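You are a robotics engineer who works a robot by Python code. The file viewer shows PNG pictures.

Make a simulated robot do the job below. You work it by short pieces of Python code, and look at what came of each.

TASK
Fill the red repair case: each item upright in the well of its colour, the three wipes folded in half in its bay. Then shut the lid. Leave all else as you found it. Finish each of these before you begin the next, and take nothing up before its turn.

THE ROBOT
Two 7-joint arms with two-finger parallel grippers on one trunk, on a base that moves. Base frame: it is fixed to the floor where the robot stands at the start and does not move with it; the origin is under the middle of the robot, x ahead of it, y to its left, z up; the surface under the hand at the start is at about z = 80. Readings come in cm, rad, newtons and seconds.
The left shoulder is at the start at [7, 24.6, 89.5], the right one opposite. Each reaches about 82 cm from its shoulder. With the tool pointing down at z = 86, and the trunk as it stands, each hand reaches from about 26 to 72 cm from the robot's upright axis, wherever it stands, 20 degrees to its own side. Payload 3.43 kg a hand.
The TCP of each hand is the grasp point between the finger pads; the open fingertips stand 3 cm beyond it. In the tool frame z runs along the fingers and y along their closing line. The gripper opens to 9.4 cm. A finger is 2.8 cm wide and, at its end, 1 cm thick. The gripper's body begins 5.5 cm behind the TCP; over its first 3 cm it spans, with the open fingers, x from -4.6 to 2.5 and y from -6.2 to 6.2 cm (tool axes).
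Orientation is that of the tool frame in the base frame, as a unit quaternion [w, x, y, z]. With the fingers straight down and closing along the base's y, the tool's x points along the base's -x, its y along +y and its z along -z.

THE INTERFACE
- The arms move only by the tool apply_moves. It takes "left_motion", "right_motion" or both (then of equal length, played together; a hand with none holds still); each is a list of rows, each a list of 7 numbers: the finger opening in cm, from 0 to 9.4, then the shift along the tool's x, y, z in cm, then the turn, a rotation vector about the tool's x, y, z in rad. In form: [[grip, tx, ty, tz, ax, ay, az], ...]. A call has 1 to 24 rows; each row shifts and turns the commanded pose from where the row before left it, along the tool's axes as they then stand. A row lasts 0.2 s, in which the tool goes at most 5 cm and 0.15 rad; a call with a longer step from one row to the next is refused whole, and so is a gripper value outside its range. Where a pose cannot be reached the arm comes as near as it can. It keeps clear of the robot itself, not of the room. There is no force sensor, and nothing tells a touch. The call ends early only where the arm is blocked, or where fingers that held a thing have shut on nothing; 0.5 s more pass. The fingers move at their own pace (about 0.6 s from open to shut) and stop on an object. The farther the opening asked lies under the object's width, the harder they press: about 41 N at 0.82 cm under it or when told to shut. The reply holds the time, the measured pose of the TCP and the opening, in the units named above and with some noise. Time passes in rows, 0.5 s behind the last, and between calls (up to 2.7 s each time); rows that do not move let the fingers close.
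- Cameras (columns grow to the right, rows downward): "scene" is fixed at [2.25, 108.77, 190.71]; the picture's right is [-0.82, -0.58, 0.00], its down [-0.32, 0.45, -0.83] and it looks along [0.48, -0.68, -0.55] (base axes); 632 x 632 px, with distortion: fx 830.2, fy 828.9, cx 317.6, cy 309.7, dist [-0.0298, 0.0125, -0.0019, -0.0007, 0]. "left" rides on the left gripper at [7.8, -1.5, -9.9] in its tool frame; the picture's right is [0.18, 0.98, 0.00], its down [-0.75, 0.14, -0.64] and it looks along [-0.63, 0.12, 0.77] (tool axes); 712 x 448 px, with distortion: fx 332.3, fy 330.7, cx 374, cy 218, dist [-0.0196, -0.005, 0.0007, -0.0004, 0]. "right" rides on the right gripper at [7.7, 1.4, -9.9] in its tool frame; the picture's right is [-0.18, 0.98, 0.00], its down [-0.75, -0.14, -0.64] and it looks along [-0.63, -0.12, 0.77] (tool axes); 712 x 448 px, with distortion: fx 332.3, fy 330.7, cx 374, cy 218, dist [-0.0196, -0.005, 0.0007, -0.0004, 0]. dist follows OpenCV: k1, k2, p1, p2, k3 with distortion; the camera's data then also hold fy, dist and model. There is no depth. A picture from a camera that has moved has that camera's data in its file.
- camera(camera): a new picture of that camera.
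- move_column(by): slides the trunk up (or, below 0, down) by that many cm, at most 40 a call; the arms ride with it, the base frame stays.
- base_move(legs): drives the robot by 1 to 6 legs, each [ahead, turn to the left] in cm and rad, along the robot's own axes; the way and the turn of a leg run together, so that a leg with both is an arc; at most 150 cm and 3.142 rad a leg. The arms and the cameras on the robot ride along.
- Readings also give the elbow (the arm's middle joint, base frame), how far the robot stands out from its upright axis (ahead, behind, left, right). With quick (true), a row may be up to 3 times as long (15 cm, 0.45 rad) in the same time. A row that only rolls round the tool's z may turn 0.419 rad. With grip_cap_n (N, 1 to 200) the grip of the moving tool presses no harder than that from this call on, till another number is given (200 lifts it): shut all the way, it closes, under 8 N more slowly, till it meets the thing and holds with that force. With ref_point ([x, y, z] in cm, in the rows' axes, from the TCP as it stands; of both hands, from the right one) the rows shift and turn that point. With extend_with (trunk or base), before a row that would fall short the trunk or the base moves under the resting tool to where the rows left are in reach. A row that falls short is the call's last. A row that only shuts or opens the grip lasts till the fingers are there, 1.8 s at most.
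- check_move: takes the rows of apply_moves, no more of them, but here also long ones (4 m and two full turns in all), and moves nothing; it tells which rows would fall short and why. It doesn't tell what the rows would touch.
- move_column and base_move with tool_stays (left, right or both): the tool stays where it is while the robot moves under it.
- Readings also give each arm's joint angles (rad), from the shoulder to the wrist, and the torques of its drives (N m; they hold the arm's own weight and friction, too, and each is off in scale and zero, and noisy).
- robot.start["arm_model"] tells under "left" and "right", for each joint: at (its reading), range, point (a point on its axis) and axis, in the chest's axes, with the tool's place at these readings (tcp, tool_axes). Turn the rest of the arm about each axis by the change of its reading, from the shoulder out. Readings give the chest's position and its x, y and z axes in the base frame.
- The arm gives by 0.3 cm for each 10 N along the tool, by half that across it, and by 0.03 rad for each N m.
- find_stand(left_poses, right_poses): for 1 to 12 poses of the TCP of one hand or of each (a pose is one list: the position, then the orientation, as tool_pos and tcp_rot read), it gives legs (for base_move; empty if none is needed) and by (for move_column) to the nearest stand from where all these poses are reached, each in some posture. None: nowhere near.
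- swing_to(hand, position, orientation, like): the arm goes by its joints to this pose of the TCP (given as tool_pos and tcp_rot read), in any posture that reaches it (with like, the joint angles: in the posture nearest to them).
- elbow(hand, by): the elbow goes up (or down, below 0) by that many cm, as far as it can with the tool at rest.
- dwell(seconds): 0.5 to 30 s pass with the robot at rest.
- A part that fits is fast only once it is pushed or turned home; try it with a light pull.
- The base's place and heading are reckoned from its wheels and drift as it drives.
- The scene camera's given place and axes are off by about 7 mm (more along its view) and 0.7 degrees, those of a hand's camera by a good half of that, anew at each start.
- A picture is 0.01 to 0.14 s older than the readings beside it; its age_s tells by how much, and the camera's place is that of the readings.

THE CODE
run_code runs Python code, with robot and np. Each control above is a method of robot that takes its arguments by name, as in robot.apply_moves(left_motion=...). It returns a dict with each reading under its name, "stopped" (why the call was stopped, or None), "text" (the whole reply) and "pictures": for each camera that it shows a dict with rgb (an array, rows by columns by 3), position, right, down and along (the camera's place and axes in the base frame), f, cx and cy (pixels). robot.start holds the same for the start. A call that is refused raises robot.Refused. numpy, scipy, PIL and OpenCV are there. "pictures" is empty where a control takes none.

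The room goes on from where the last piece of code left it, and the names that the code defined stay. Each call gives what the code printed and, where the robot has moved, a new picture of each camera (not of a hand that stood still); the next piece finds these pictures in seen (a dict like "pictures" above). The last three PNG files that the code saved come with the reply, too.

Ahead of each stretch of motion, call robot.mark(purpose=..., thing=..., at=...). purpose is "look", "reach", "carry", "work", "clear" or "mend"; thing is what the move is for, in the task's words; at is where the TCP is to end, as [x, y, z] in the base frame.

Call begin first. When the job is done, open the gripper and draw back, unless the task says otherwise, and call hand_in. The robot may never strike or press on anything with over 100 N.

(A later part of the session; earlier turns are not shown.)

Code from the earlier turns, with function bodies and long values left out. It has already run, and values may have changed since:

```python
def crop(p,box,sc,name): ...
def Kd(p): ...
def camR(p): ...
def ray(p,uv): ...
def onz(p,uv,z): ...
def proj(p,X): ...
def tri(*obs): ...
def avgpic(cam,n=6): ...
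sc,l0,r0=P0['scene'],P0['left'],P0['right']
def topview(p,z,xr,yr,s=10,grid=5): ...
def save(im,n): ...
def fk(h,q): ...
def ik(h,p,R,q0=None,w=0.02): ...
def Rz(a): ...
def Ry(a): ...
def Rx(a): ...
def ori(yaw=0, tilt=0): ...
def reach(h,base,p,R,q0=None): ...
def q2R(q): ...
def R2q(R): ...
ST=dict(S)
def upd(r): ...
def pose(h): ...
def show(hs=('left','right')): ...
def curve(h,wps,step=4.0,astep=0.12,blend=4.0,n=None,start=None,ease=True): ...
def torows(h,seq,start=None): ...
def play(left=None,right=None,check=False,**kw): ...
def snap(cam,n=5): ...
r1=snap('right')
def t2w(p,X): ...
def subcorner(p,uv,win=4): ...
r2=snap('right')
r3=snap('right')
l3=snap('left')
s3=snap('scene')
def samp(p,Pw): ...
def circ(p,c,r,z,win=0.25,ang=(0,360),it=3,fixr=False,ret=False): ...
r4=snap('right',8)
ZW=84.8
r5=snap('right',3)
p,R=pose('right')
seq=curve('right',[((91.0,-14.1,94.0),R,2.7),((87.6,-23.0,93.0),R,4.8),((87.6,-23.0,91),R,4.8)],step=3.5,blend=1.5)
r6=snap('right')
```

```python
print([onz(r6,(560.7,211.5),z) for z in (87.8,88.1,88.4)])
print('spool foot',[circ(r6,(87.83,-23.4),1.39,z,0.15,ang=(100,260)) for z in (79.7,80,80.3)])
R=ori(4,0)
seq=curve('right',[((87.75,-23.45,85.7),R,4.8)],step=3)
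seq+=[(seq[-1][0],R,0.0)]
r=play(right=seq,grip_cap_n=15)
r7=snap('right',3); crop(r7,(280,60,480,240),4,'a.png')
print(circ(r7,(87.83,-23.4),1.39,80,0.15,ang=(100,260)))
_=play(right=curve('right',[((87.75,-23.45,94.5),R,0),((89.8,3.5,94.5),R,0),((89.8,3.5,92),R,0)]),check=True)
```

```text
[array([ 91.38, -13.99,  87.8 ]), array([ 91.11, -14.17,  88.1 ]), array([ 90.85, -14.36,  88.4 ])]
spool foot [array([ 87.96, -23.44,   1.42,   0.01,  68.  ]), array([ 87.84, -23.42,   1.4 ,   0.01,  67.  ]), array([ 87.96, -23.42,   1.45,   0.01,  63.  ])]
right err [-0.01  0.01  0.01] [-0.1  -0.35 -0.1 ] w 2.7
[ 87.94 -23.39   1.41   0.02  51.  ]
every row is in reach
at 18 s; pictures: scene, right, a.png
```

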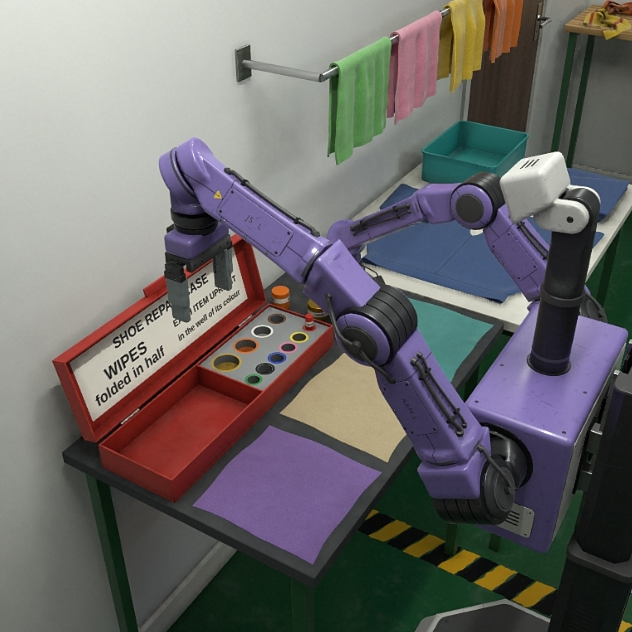

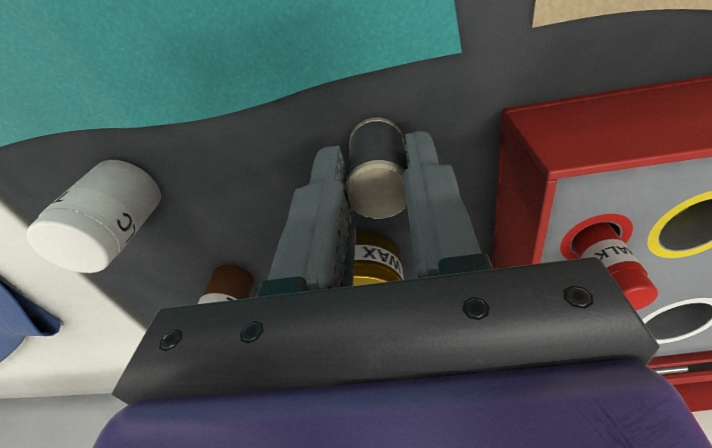

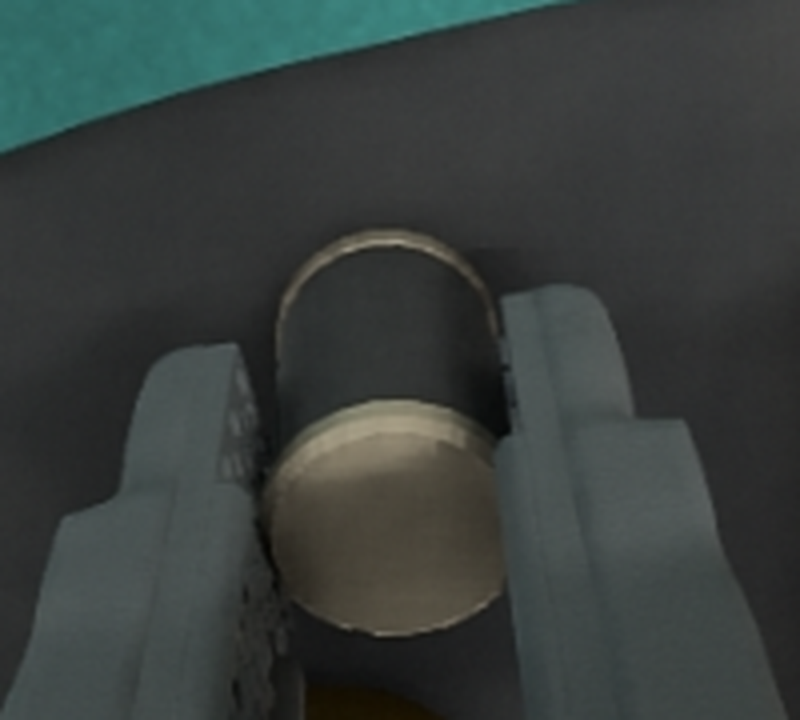

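```python
robot.mark(purpose='carry',thing='black item',at=[89.7,3.55,88.6])
R=ori(4,0)
r=play(right=curve('right',[((87.75,-23.45,95.2),R,0),((89.7,3.55,95.2),R,0),((89.7,3.55,91.9),R,0)],blend=3.5))
r8=snap('right',8); show(['right'])
P=r8['tool'][0]
print('well',circ(r8,(89.9,3.58),2.03,ZW,0.25,ang=(80,280)),'inner',circ(r8,(89.9,3.58),1.55,ZW,0.15,ang=(100,260)),'blue',circ(r8,(90.2,-0.85),2.03,ZW))
print('foot',circ(r8,P[:2]+[0.2,0.05],1.41,P[2]-5.7,0.2,ang=(100,260)),'top',circ(r8,P[:2]+[0.1,0.05],1.39,P[2]-1.4,0.2,ang=(-70,40)))
crop(r8,(280,60,480,240),5,'a.png')
```

```text
right err [-0.14 -0.01  0.02] [0.11 0.23 0.36] w 2.7
right [89.56  3.54 91.92] z-axis [-0.  0. -1.] y-axis [-0.08  1.    0.  ] w 2.7 q [ 2.15 -0.27  0.36  0.78  0.32 -1.62  0.93] elb [60.6, -12.7, 115.2]
t 20.5 stopped None chest [27.86, 0.92, 102.58] base [27.72, 0.8, 0.069] out [68.0, 27.0, 33.0, 31.0]
well [89.96  3.42  2.04  0.01 68.  ] inner [89.93  3.42  1.52  0.01 65.  ] blue [90.24 -1.03  2.02  0.01 61.  ]
foot [89.68  3.59  1.43  0.01 69.  ] top [89.65  3.62  1.41  0.01 65.  ]
at 21 s; pictures: scene, right, a.png
```

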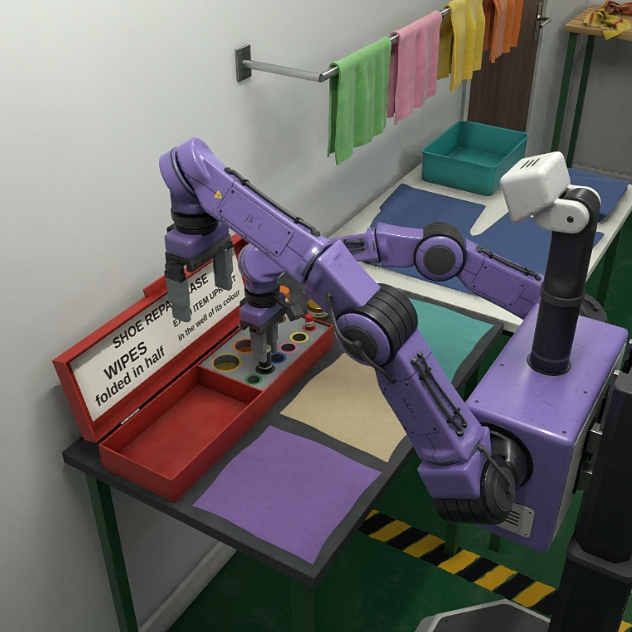

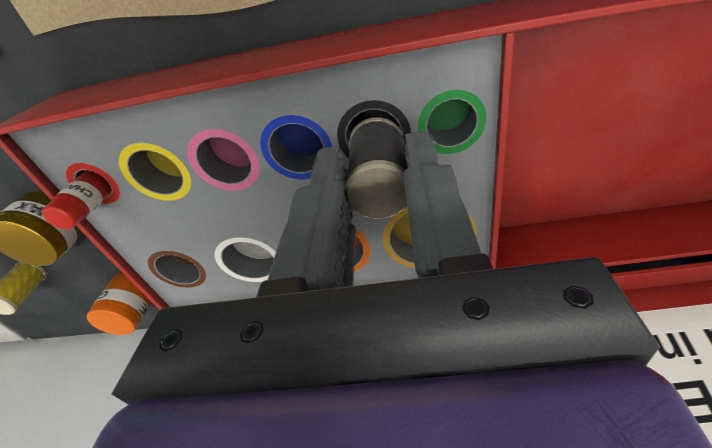

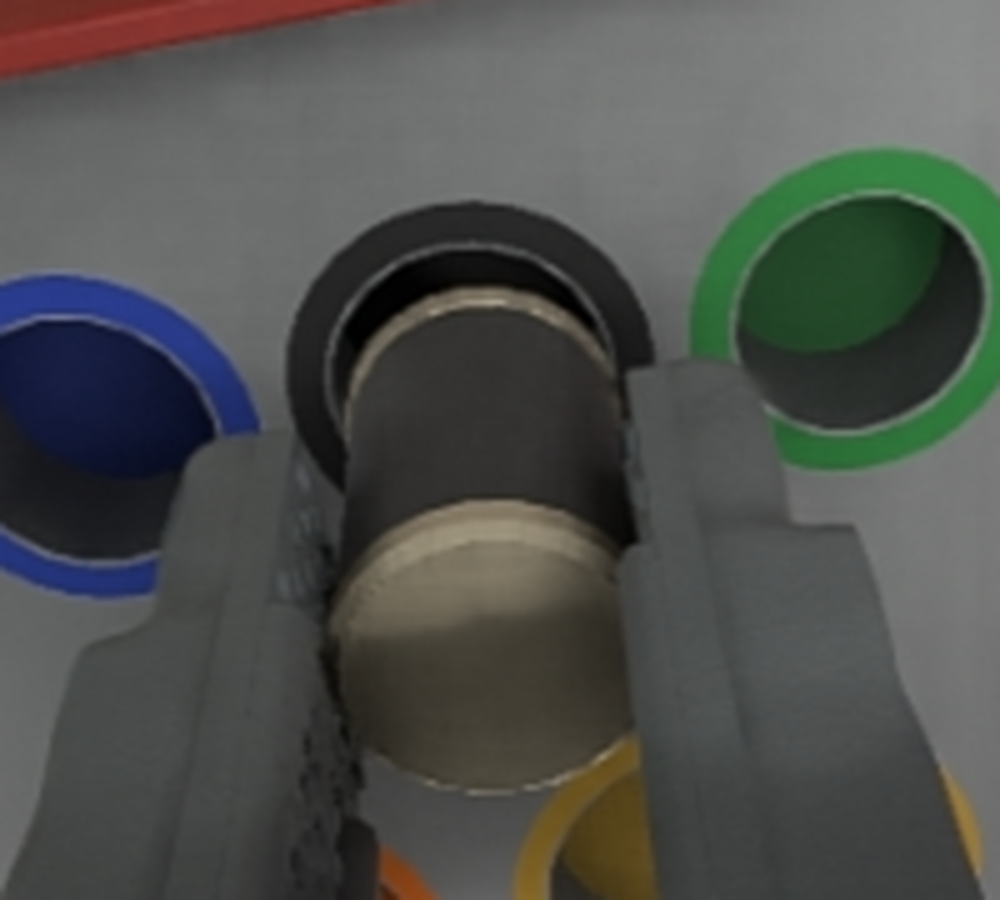

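```python
def insert(d,z1,z2,h='right'):
    p,R=pose(h); a=np.array([p[0]+d[0],p[1]+d[1],z1]); 
    zs=np.linspace(z1,z2,4)[1:]
    seq=[(a,R,0.0),(a-[0,0,0.15],R,0.0)]+[(np.array([a[0],a[1],z]),R,0.0) for z in zs]
    return play(**{h:seq})
r=insert((0.28,-0.18),91.3,88.75)
r9=snap('right',3); crop(r9,(280,60,480,240),5,'a.png'); print(ST['right_joint torques'])
```

```text
right err [0.05 0.04 0.1 ] [-0.    0.11  0.  ] w 2.7
[18.1, 2.89, 0.26, -6.35, -0.21, 0.11, -0.04]
at 22 s; pictures: scene, right, a.png
```

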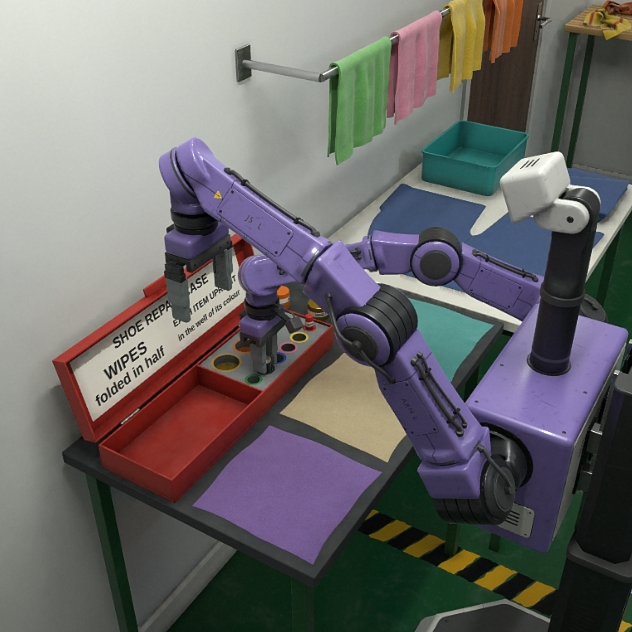

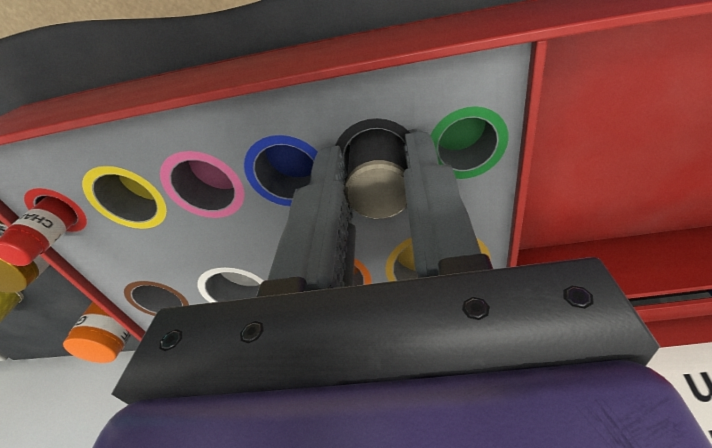

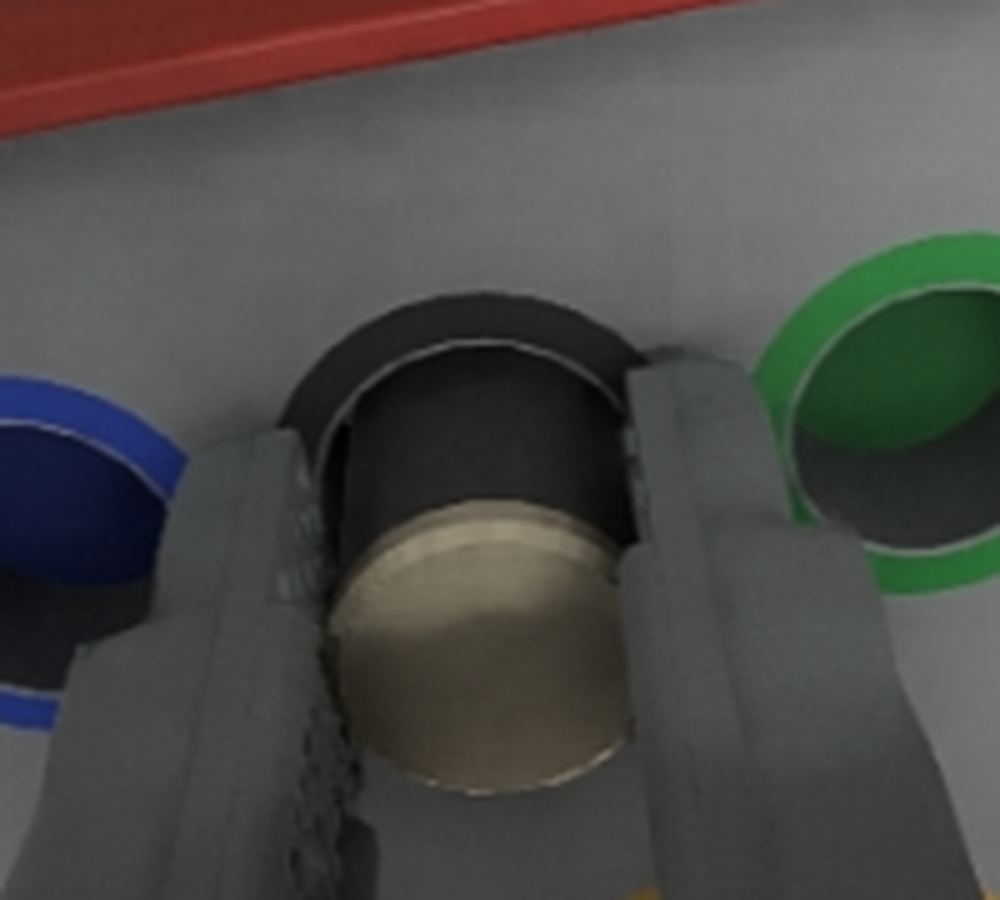

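```python
def onplane(p,uv,p0,n):
    v=ray(p,uv);o=np.array(p['position']);n=np.array(n,float); return o+v*((np.array(p0)-o)@n)/(v@n)
NT=Rz(4)@[1,0,0]
print('table back corners',onz(sc,(62,452),80),onz(sc,(303,260),80))
print('skirting',onz(sc,(150,630),0),onz(sc,(232,553),0), onz(l3,(420,95),0),onz(l3,(700,152),0))
for xw in (114,118,122):
    b=onplane(sc,(243,62),(xw,0,0),NT); e=onz(sc,(323,76),b[2]); 
    print(xw,'bracket',b,'elbow',e,'green bottom',onplane(sc,(336,165),e,NT),onplane(sc,(385,132),e,NT))
print('lid top right corner',tri((sc,(248.5,233)),(l0,(41,412))), 'lid top left', onplane(sc,(66,363),(0,39.3,0),Rz(4)@[0,1,0]))
def fit3(ps,c,r,z0,ang=(0,360),win=0.3):
    best=None
    for z in np.arange(z0-1.0,z0+1.01,0.1):
        cs=[]
        for p in ps:
            g=onz(p,proj(p,[c[0],c[1],z0]),z); o=circ(p,g,r,z,win,ang)
            if o is not None: cs.append(o)
        cs=np.array(cs); sd=np.linalg.norm(cs[:,:2].std(0))
        if best is None or sd<best[0]: best=(sd,z,cs)
    return best
for nm,obs,rr in(('talc',[(r3,(53,105.5)),(r6,(126,182)),(r7,(68,245))],1.75),('wax',[(r3,(252.5,163.7)),(r4,(229.5,202.5)),(r5,(215,233)),(r6,(359,240))],2.45),('dye',[(r3,(150,190)),(r4,(107.5,235)),(r5,(79,267))],1.45),('yel',[(r3,(200,230)),(r4,(172,276)),(r8,(6,306))],1.39),('glue',[(r8,(111,320)),(r9,(93,349)),(l3,(7,119))],1.95)):
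    X,e=tri(*obs); print(nm,X,e); b=fit3([o[0] for o in obs],X,rr,X[2]); print('  ',round(b[0],2),round(b[1],2),b[2].mean(0))
```

```text
table back corners [110.25  41.07  80.  ] [115.79 -45.3   80.  ]
skirting [116.08  24.18   0.  ] [115.05  -8.11   0.  ] [111.92  58.78   0.  ] [102.81 191.94   0.  ]
114 bracket [115.73 -24.71 137.93] elbow [ 96.6  -26.75 137.93] green bottom [ 97.   -32.44 116.5 ] [ 98.64 -55.86 116.3 ]
118 bracket [120.09 -29.84 135.9 ] elbow [100.22 -31.95 135.9 ] green bottom [100.64 -37.87 113.65] [102.34 -62.18 113.44]
122 bracket [124.44 -34.96 133.87] elbow [103.85 -37.16 133.87] green bottom [104.28 -43.29 110.8 ] [106.04 -68.51 110.58]
lid top right corner (array([110.62, -17.18, 101.57]), [0.51, 0.51]) lid top left [ 95.54  45.98 110.99]
talc [ 88.82 -37.83  84.88] [0.02, 0.01, 0.02]
   0.04 84.98 [ 88.91 -37.88   1.7    0.01  69.67]
wax [ 96.34 -25.19  83.52] [0.03, 0.06, 0.09, 0.04]
   0.03 83.52 [ 96.5  -25.3    2.47   0.02  69.75]
dye [ 97.15 -34.57  84.88] [0.06, 0.04, 0.03]
   0.04 84.78 [ 97.47 -34.95   1.4    0.02  63.  ]
yel [103.66 -33.53  83.48] [0.19, 0.09, 0.26]
   0.17 83.88 [103.1  -33.3    1.5    0.03  48.33]
glue [104.84 -21.52  85.09] [0.28, 0.04, 0.24]
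   0.06 85.49 [104.38 -21.18   2.16   0.04  40.33]
at 22 s; pictures: none, as the robot has not moved
```

```python
robot.mark(purpose='clear',thing='black item',at=[89.9,3.4,93.5])
p,R=pose('right')
r=play(right=[(p,R,3.8)])
robot.mark(purpose='reach',thing='gold item (wax)',at=[96.4,-25.3,85])
R=ori(4,0)
seq=curve('right',[((89.9,3.4,94.0),R,3.8),((94.0,-20,93.5),R,6.8),((95.6,-24.8,91),R,6.8)],step=4,blend=2.0)
c=play(right=seq,check=True)
if 'every row' in c['text']:
    r=play(right=seq); show(['right'])
    r=robot.base_move(legs=[[8.5,0.14]],tool_stays='right'); upd(r); print(r['text'][:200]); show()
    r10=snap('right'); l10=snap('left')
```

```text
right err [-0.08 -0.05 -0.13] [ 0.   -0.11 -0.  ] w 3.81
every row is in reach
right err [ 0.   -0.03  0.07] [-0.11 -0.   -0.1 ] w 6.8
right [ 95.6  -24.83  91.07] z-axis [ 0. -0. -1.] y-axis [-0.07  1.   -0.  ] w 6.8 q [ 2.14  0.19  0.18  0.83  0.2  -1.58  0.47] elb [62.5, -26.4, 115.4]
t 25.0 stopped None chest [27.86, 0.94, 102.57] base [27.72, 0.8, 0.069] out [71.0, 27.0, 33.0, 36.0]
t: 27.9
left_tool_pos: [82.21, 39.13, 123.57]
left_tcp_rot: [0.0, -0.105, 0.995, 0.0]
left_gripper_width: 9.41
left_joint angles: [2.658, 0.066, 0.08, 0.688, 0.956, -2.599, 1.061]
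left_joint torques: 
left [ 82.21  39.13 123.57] z-axis [ 0.  0. -1.] y-axis [-0.21  0.98  0.  ] w 9.41 q [ 2.66  0.07  0.08  0.69  0.96 -2.6   1.06] elb [53.3, 32.7, 126.8]
right [ 95.47 -24.9   91.02] z-axis [ 0.01 -0.   -1.  ] y-axis [-0.07  1.   -0.  ] w 6.8 q [ 2.65  0.4  -0.06  1.59 -0.04 -1.21  0.42] elb [65.3, -28.4, 124.7]
t 27.9 stopped None chest [36.2, 2.12, 102.56] base [36.25, 2.28, 0.207] out [59.0, 27.0, 33.0, 44.0]
at 28 s; pictures: scene, right, left
```

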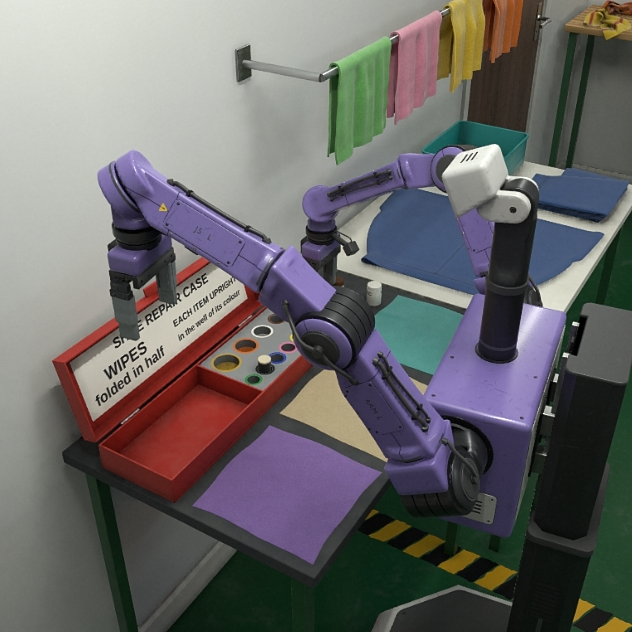

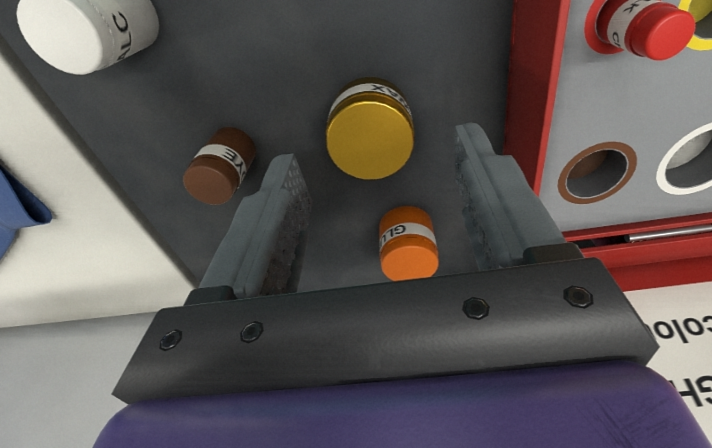

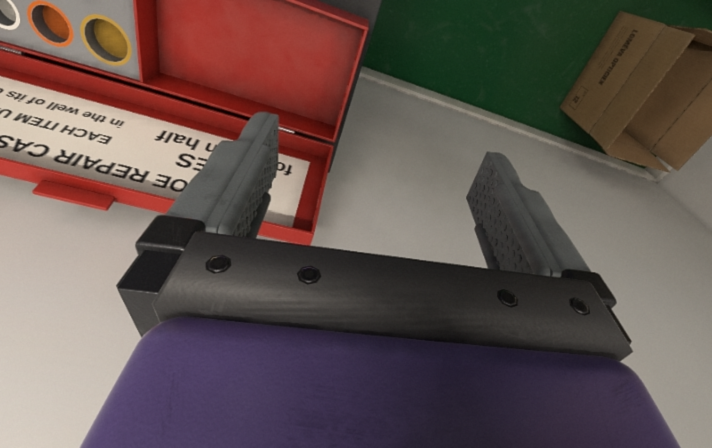

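```python
print('wax top',circ(r10,(96.5,-25.3),2.47,83.5,0.4),'foot',circ(r10,(96.5,-25.3),2.47,79.8,0.4,ang=(110,250)))
print('dye',circ(r10,(97.47,-34.95),1.4,84.8,0.4),'talc',circ(r10,(88.9,-37.9),1.7,85,0.4,ang=(-90,90)))
print('brown well',circ(r10,(99.3,-12.6),2.05,ZW,0.4),circ(r8,(99.3,-12.6),2.05,ZW,0.4))
for z in (84.5,85,85.5,86): print(z,circ(r10,onz(r10,(409,262),z),2.0,z,0.3,ang=(60,300)),circ(r8,onz(r8,(111,320),z),2.0,z,0.3))
print('glue foot',circ(r10,(104.3,-21.3),2.05,79.8,0.4,ang=(110,250)))
print('lid TL',tri((l10,(309,244)),(sc,(66,363))),'lid TR',tri((l3,(0,217)),(sc,(248.5,233))))
crop(l10,(0,0,400,280),3,'a.png'); crop(sc,(40,220,290,460),4.5,'b.png')
save(topview(r8,85.8,(84,108),(-5,25),40,1),'c.png')
```

```text
wax top [ 96.53 -25.35   2.47   0.01  72.  ] foot [ 97.15 -25.43   2.83   0.01  70.  ]
dye [ 97.48 -35.01   1.39   0.01  67.  ] talc [ 88.88 -37.9    1.72   0.01  69.  ]
brown well [ 99.27 -12.6    2.12   0.01  72.  ] [ 99.32 -12.84   2.12   0.01  69.  ]
84.5 [106.15 -23.6    2.06   0.01  67.  ] [106.07 -23.18   2.08   0.03  64.  ]
85 [105.58 -23.61   2.     0.01  67.  ] [105.38 -22.37   2.03   0.03  63.  ]
85.5 [105.01 -23.62   1.94   0.01  67.  ] [104.66 -21.57   1.97   0.03  65.  ]
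86 [103.47 -23.65   1.9    0.02  54.  ] [103.97 -20.78   1.91   0.03  65.  ]
glue foot [104.51 -21.13   2.34   0.1   27.  ]
lid TL (array([105.03,  39.77, 103.26]), [0.3, 0.3]) lid TR (array([ 59.66,  41.56, 143.33]), [0.23, 0.23])
at 28 s; pictures: a.png, b.png, c.png
```

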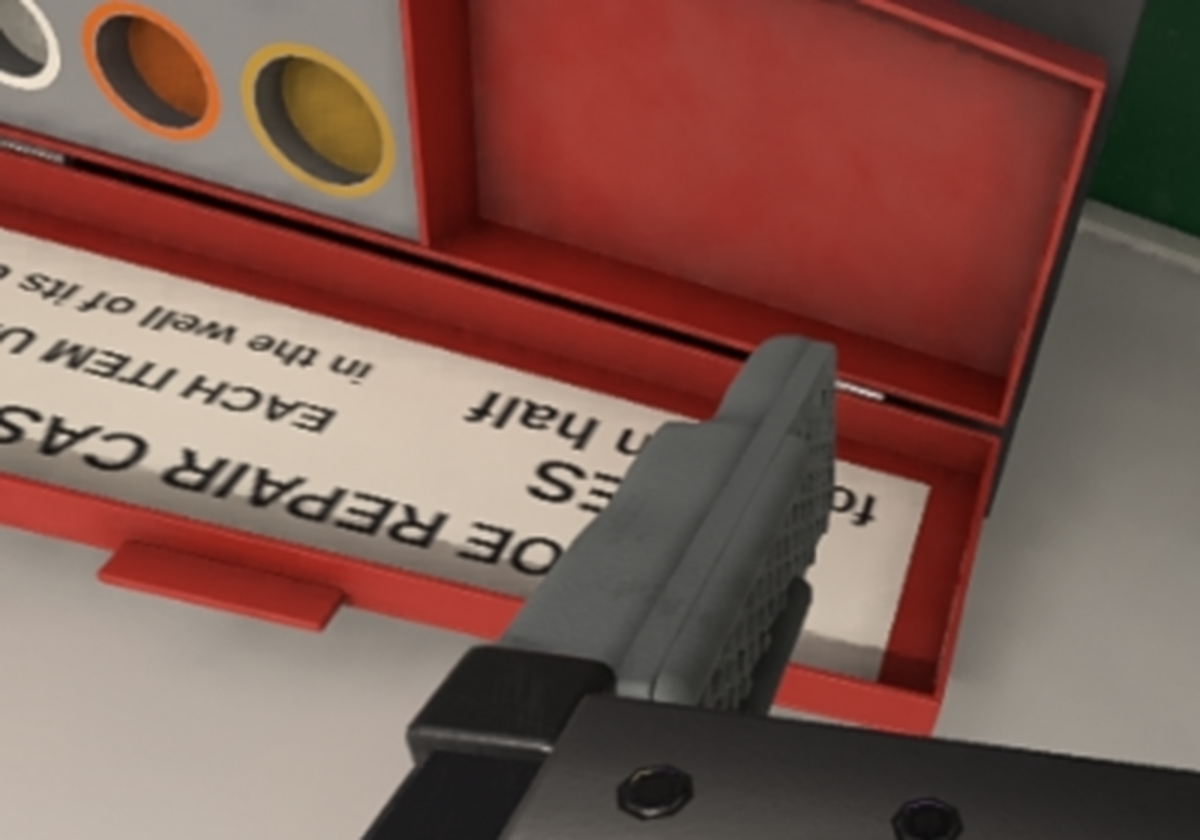

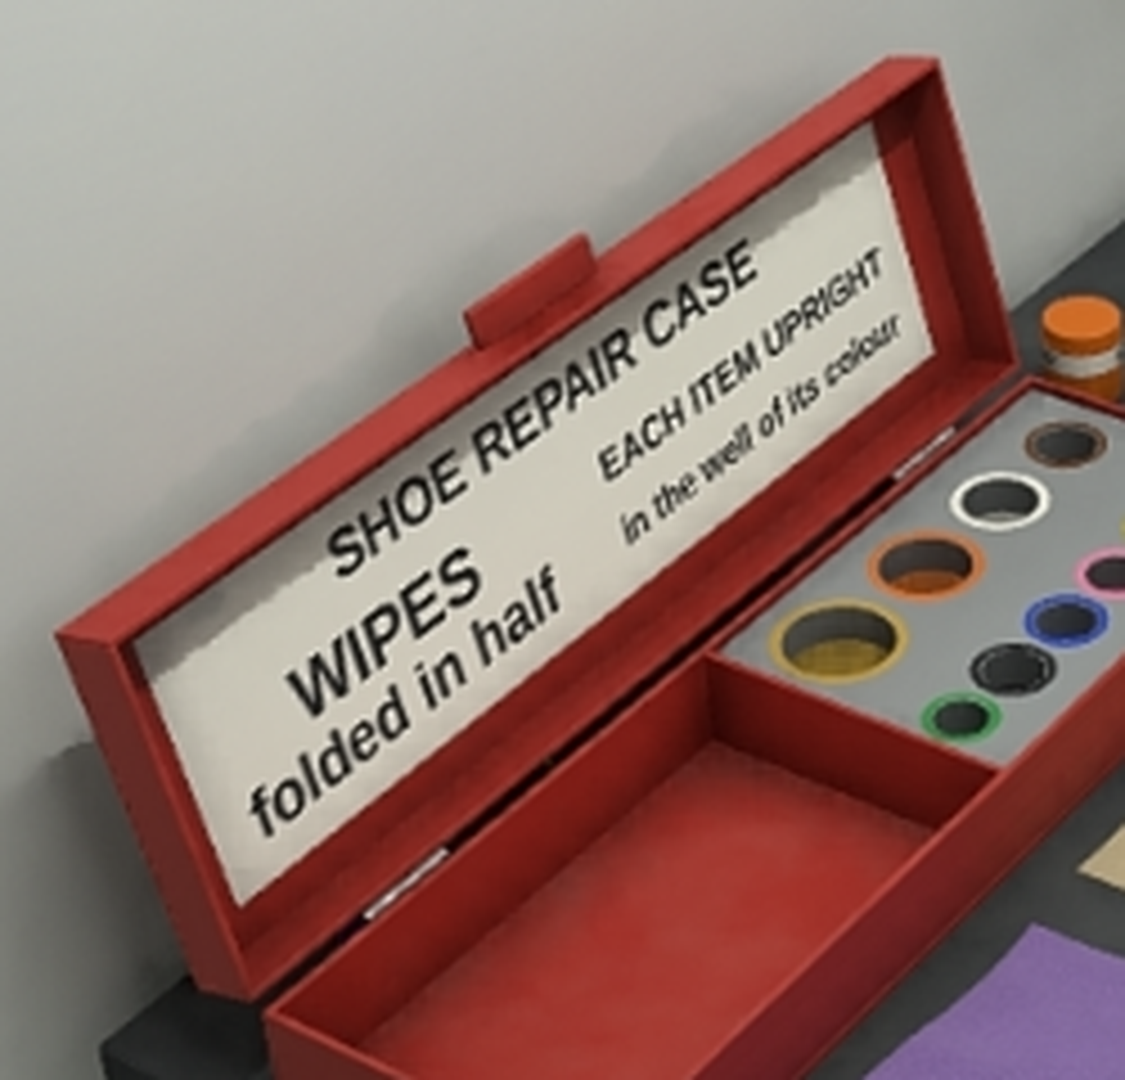

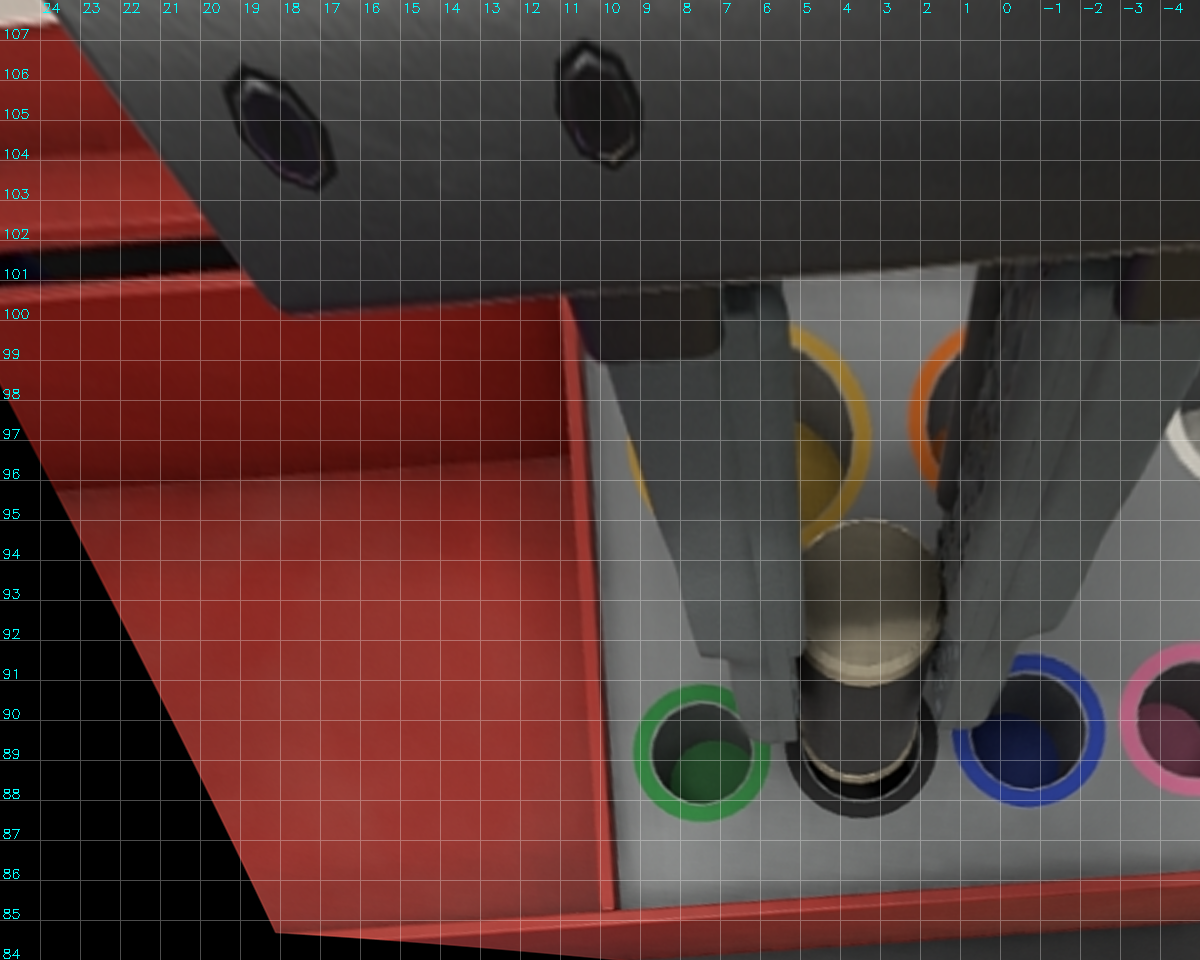

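```python
R=ori(4,0)
seq=curve('right',[((96.43,-25.4,88.2),R,6.8),((96.43,-25.4,85.3),R,6.8)],step=3,blend=1.0)
seq+=[(seq[-1][0],R,0.0)]
r=play(right=seq,grip_cap_n=15)
r11=snap('right',3); Pg=r11['tool'][0]
print('top',circ(r11,(96.5,-25.35),2.47,83.5,0.2,ang=(130,230)))
crop(r11,(270,40,490,260),4,'a.png')
if 4.6<ST['right_gripper_width']<5.3:
    robot.mark(purpose='carry',thing='gold item (wax)',at=[97.85,6.4,88.5])
    r=play(right=curve('right',[((96.43,-25.4,93.5),R,0),((97.8,6.35,93.5),R,0),((97.8,6.35,91.6),R,0)],blend=2.5))
    r12=snap('right',8); show(['right']); P=r12['tool'][0]
    print('well',circ(r12,(98,6.45),3.22,ZW,0.25,ang=(120,240)),'inner',circ(r12,(98,6.45),2.72,ZW,0.2,ang=(130,230)),'orange',circ(r12,(98.45,-0.55),2.82,ZW))
    crop(r12,(270,40,490,260),4,'b.png')
```

```text
right err [0.01 0.02 0.06] [ 0.   -0.11  0.01] w 5.09
top [ 96.91 -25.35   2.73   0.03  57.  ]
right err [ 0.    0.02 -0.04] [0.   0.   0.01] w 5.09
right [97.8   6.37 91.56] z-axis [ 0.  0. -1.] y-axis [-0.07  1.    0.  ] w 5.09 q [ 2.28 -0.16  0.28  1.05  0.3  -1.46  0.9 ] elb [69.9, -10.4, 119.0]
t 33.8 stopped None chest [36.2, 2.13, 102.58] base [36.25, 2.28, 0.207] out [67.0, 27.0, 33.0, 31.0]
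well [97.97  6.35  3.25  0.01 72.  ] inner [97.9   6.35  2.7   0.01 72.  ] orange [98.43 -0.72  2.83  0.01 60.  ]
at 34 s; pictures: scene, right, a.png, b.png
```

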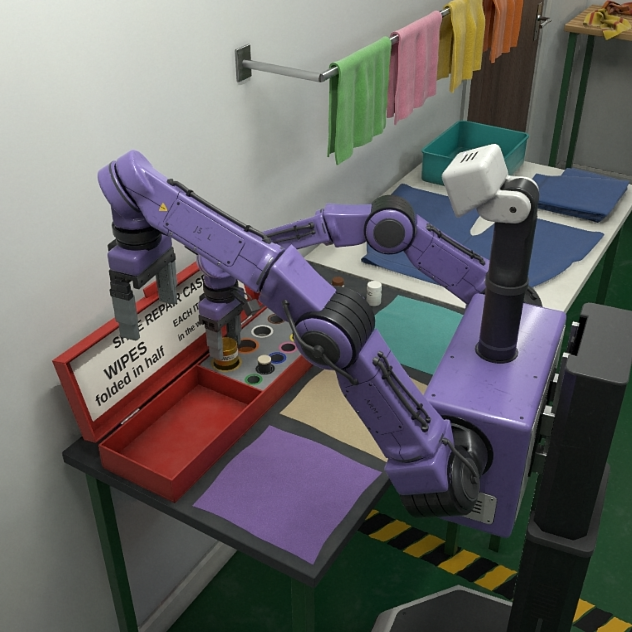

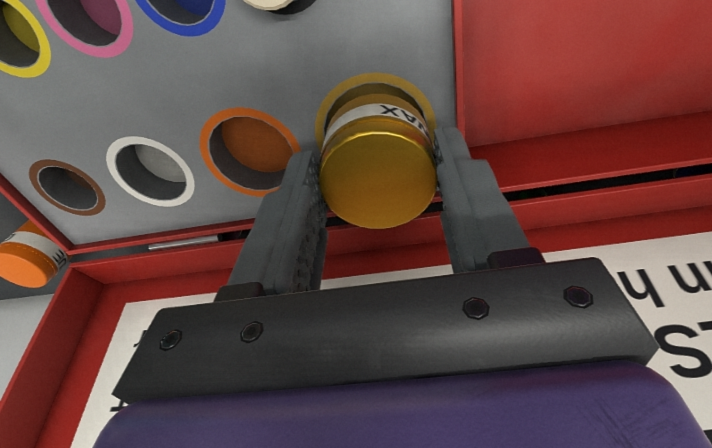

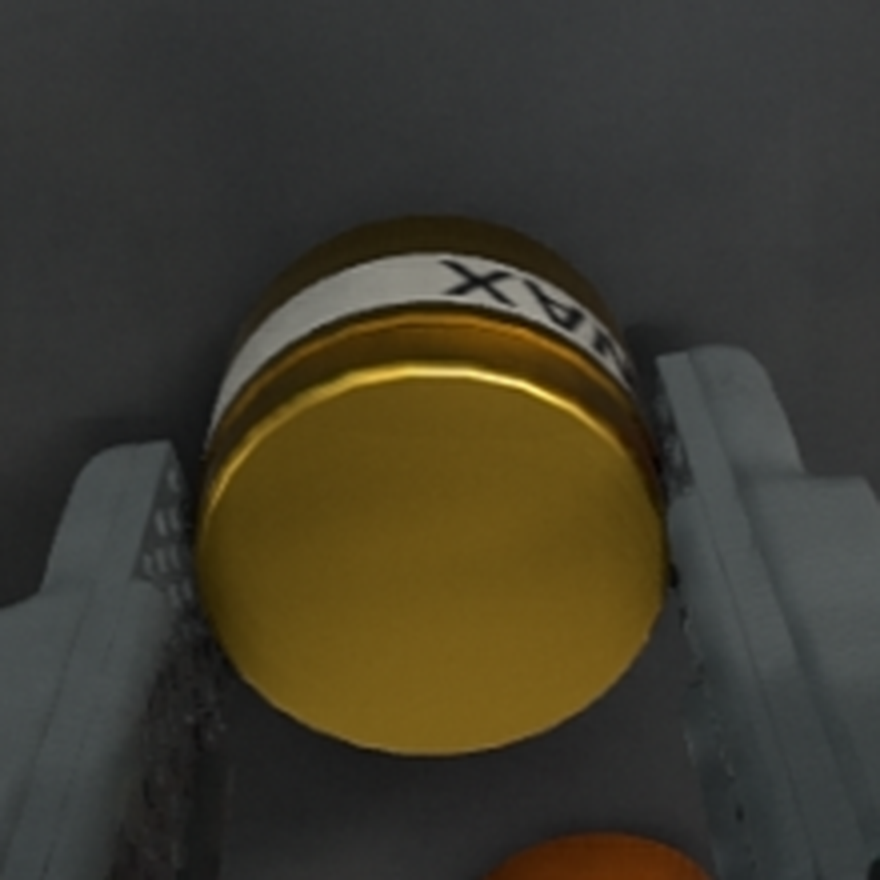

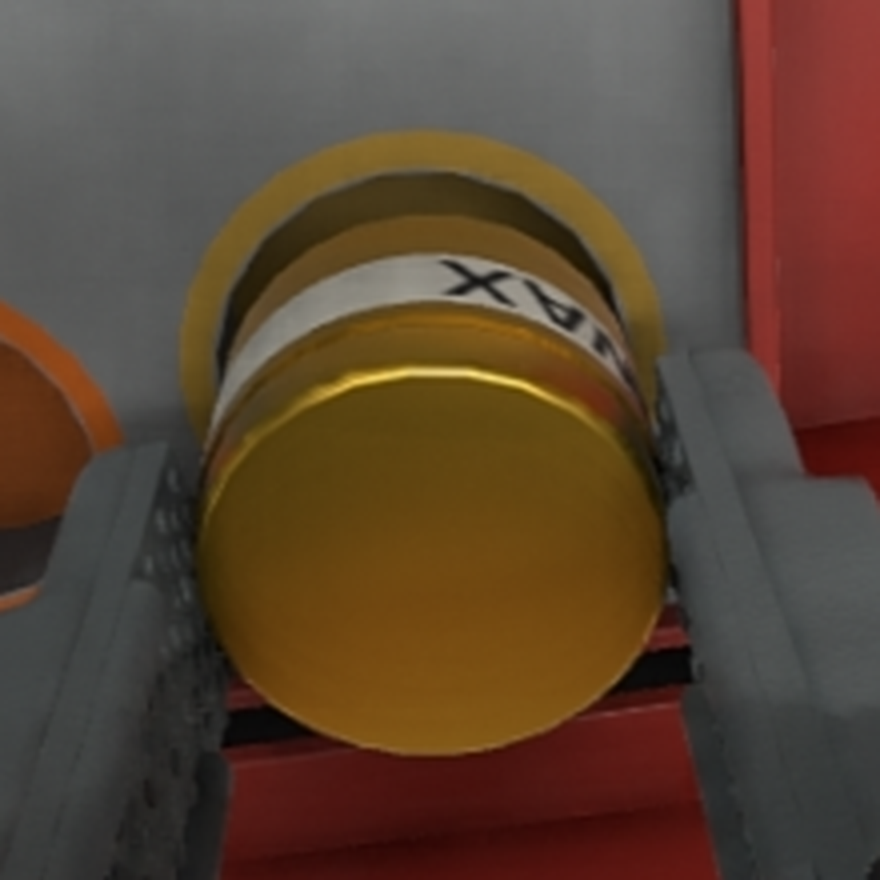

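```python
P=r12['tool'][0]
print('top',circ(r12,P[:2]+[0.1,0.06],2.47,P[2]-1.86,0.15,ang=(-100,100)), P)
for dz in (5.36,5.6): print('foot',dz,circ(r12,P[:2]+[0.1,0.06],2.55,P[2]-dz,0.15,ang=(125,235),fixr=True))
print('well',circ(r12,(97.95,6.35),3.22,ZW,0.15,ang=(100,260),fixr=True))
```

```text
top [97.86  6.46  2.51  0.01 65.  ] [97.8   6.37 91.56]
foot 5.36 [97.78  6.46  2.55  0.01 72.  ]
foot 5.6 [97.86  6.45  2.55  0.01 72.  ]
well [97.93  6.35  3.22  0.01 72.  ]
at 34 s; pictures: none, as the robot has not moved
```

```python
r=insert((0.08,-0.11),90.9,88.55)
r13=snap('right',3); crop(r13,(270,40,490,260),4,'a.png'); print(ST['right_joint torques'],ST['right_tool_pos'])
```

```text
right err [0.01 0.01 0.03] [ 0.   -0.11  0.  ] w 5.09
[18.9, 2.36, 0.44, -7.88, -0.27, 0.09, -0.11] [97.89, 6.27, 88.58]
at 35 s; pictures: scene, right, a.png
```

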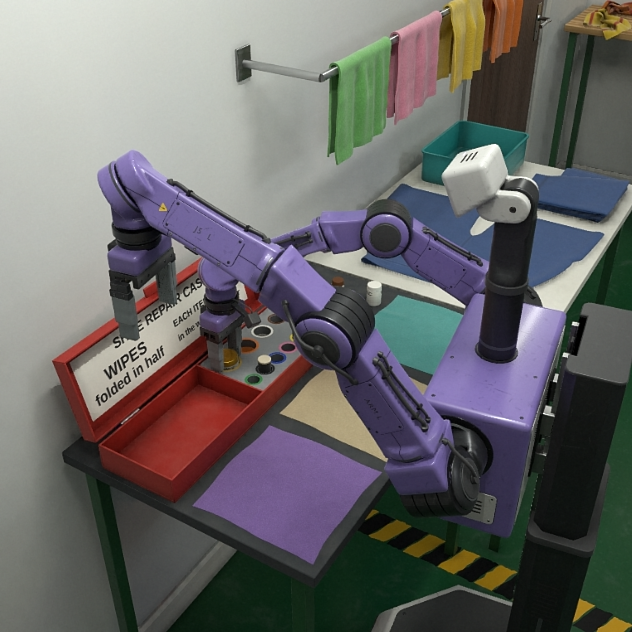

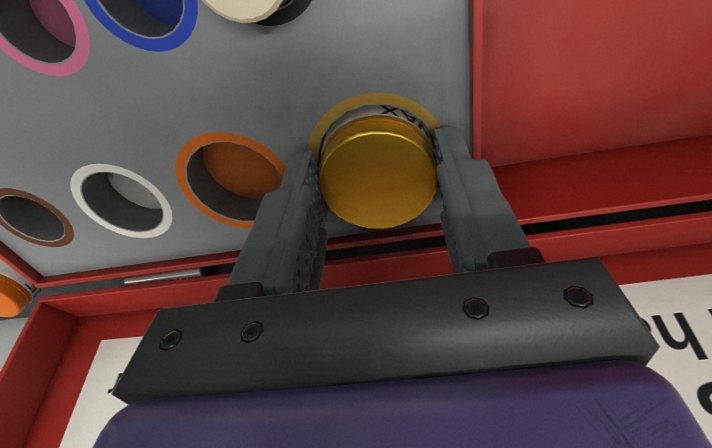

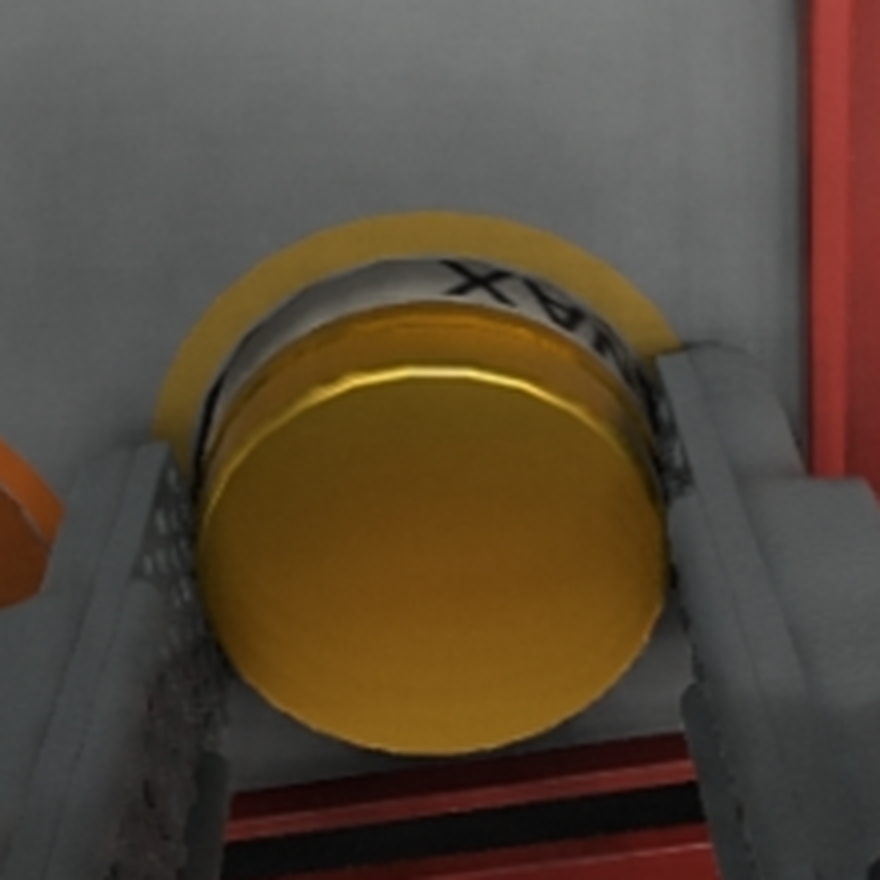

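```python
robot.mark(purpose='clear',thing='gold item (wax)',at=[97.9,6.3,92.5])
p,R=pose('right')
r=play(right=[(p,R,5.7)])
RT=ori(4,15); zt=RT[:,2]
robot.mark(purpose='reach',thing='orange item (glue)',at=[105.9,-23.6,85.1])
seq=curve('right',[((97.8,6.3,93.0),R,5.7),((97.5,-24,93),RT,6.0),((104.5,-23.9,89.8),RT,6.0)],step=4,blend=2.2)
c=play(right=seq,check=True)
if 'every row' in c['text']:
    r=play(right=seq); show(['right'])
    r14=snap('right')
    for z in (84.0,84.3,84.6): print(z,circ(r14,(106.4,-23.6),2.05,z,0.4),circ(r10,onz(r10,(409,262),z),2.05,z,0.3,ang=(60,300)))
    crop(r14,(150,40,600,300),2.5,'a.png')
```

```text
right err [-0.07 -0.05 -0.02] [0. 0. 0.] w 5.68
every row is in reach
right err [ 0.   -0.05 -0.1 ] [-0.09  0.28  0.15] w 5.98
right [104.5  -23.95  89.7 ] z-axis [ 0.25  0.02 -0.97] y-axis [-0.07  1.   -0.  ] w 5.98 q [ 2.46  0.37 -0.02  1.38 -0.08 -0.95  0.3 ] elb [69.1, -26.8, 121.7]
t 38.8 stopped None chest [36.18, 2.12, 102.59] base [36.25, 2.28, 0.207] out [64.0, 27.0, 33.0, 45.0]
84.0 [106.73 -23.57   2.15   0.01  61.  ] [106.72 -23.58   2.13   0.01  67.  ]
84.3 [106.45 -23.56   2.1    0.01  60.  ] [106.38 -23.59   2.09   0.01  67.  ]
84.6 [106.17 -23.56   2.06   0.01  61.  ] [106.03 -23.6    2.05   0.01  67.  ]
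at 39 s; pictures: scene, right, a.png
```

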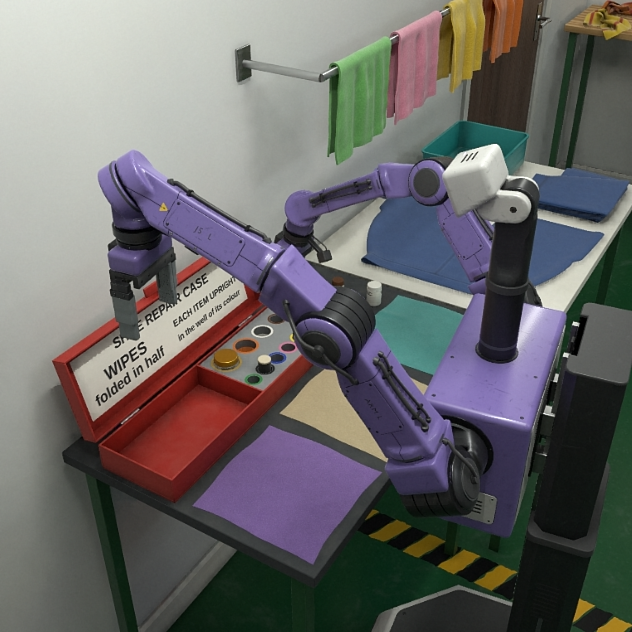

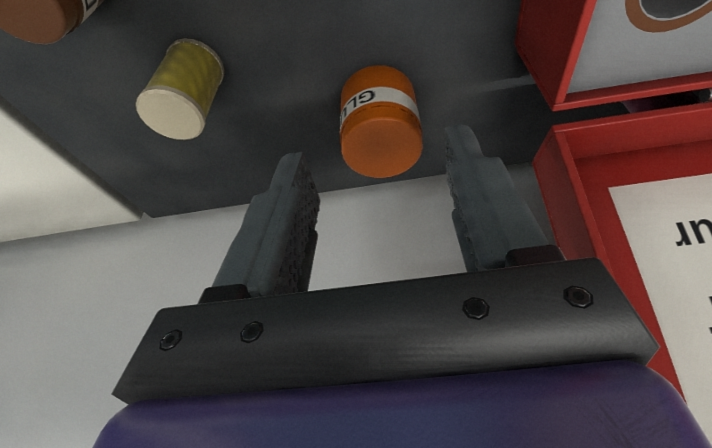

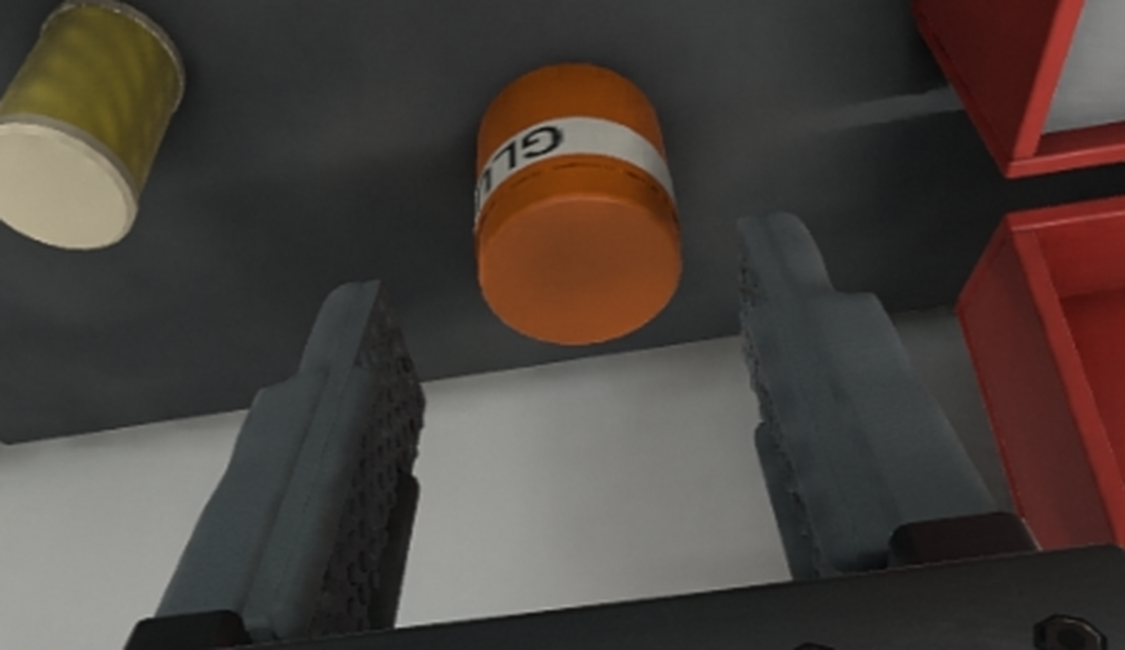

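```python
for z in (83.6,83.9,84.2): print('yel',z,circ(r14,onz(r14,(169,113),z),1.4,z,0.3),circ(r4,onz(r4,(172,276),z),1.4,z,0.3))
G=np.array([106.16,-23.66,85.3]); ITEM=np.array([106.72,-23.6])
seq=curve('right',[(G-2.2*zt,RT,6.0),(G,RT,6.0)],step=3,blend=1.0)
seq+=[(seq[-1][0],RT,0.0)]
r=play(right=seq,grip_cap_n=15)
r15=snap('right',3); Pg=r15['tool'][0]
o=circ(r15,ITEM,2.14,84.0,0.2,ang=(-100,100)); print('top',o,Pg); off=o[:2]-Pg[:2]
crop(r15,(270,40,490,260),4,'a.png')
if 4.0<ST['right_gripper_width']<4.6:
    W=np.array([98.43,-0.7])-off
    robot.mark(purpose='carry',thing='orange item (glue)',at=[float(W[0]),float(W[1]),88.5])
    r=play(right=curve('right',[((105.5,-23.8,89),RT,0),((97.6,-23.5,93.3),RT,0),((W[0],W[1],93.3),RT,0),((W[0],W[1],91.4),RT,0)],blend=2.5))
    r16=snap('right',8); show(['right']); P=r16['tool'][0]
    print('well',circ(r16,(98.43,-0.7),2.83,ZW,0.2,ang=(110,250)),'inner',circ(r16,(98.43,-0.7),2.33,ZW,0.15,ang=(130,230)),'white',circ(r16,(98.9,-7),2.44,ZW))
    print('top',circ(r16,P[:2]+off,2.14,P[2]-(Pg[2]-84),0.2,ang=(-100,100)),'foot',circ(r16,P[:2]+off,2.2,P[2]-(Pg[2]-79.8),0.2,ang=(120,240)))
    crop(r16,(270,40,490,260),4,'b.png')
```

```text
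yel 83.6 [103.37 -33.44   1.47   0.01  71.  ] [103.59 -33.62   1.46   0.02  61.  ]
yel 83.9 [103.17 -33.22   1.44   0.01  71.  ] [103.26 -33.3    1.43   0.02  61.  ]
yel 84.2 [102.97 -32.99   1.41   0.01  71.  ] [102.94 -32.97   1.41   0.02  61.  ]
right err [0.05 0.03 0.05] [ 0.2   0.17 -0.27] w 4.29
top [106.82 -23.56   2.18   0.02  60.  ] [106.21 -23.63  85.35]
right err [-0.03 -0.03 -0.08] [-0.32 -0.07  0.23] w 4.29
right [97.79 -0.8  91.32] z-axis [ 0.26  0.01 -0.97] y-axis [-0.07  1.   -0.01] w 4.29 q [ 2.54 -0.07  0.21  1.53  0.03 -0.91  0.71] elb [65.8, -14.0, 124.8]
t 44.2 stopped None chest [36.22, 2.11, 102.57] base [36.25, 2.28, 0.207] out [63.0, 27.0, 33.0, 31.0]
well [98.53 -0.65  2.85  0.01 72.  ] inner [98.48 -0.65  2.32  0.01 72.  ] white [98.94 -7.02  2.44  0.01 72.  ]
top [98.47 -0.76  2.16  0.02 64.  ] foot [98.16 -0.74  2.22  0.01 72.  ]
at 44 s; pictures: scene, right, a.png, b.png
```

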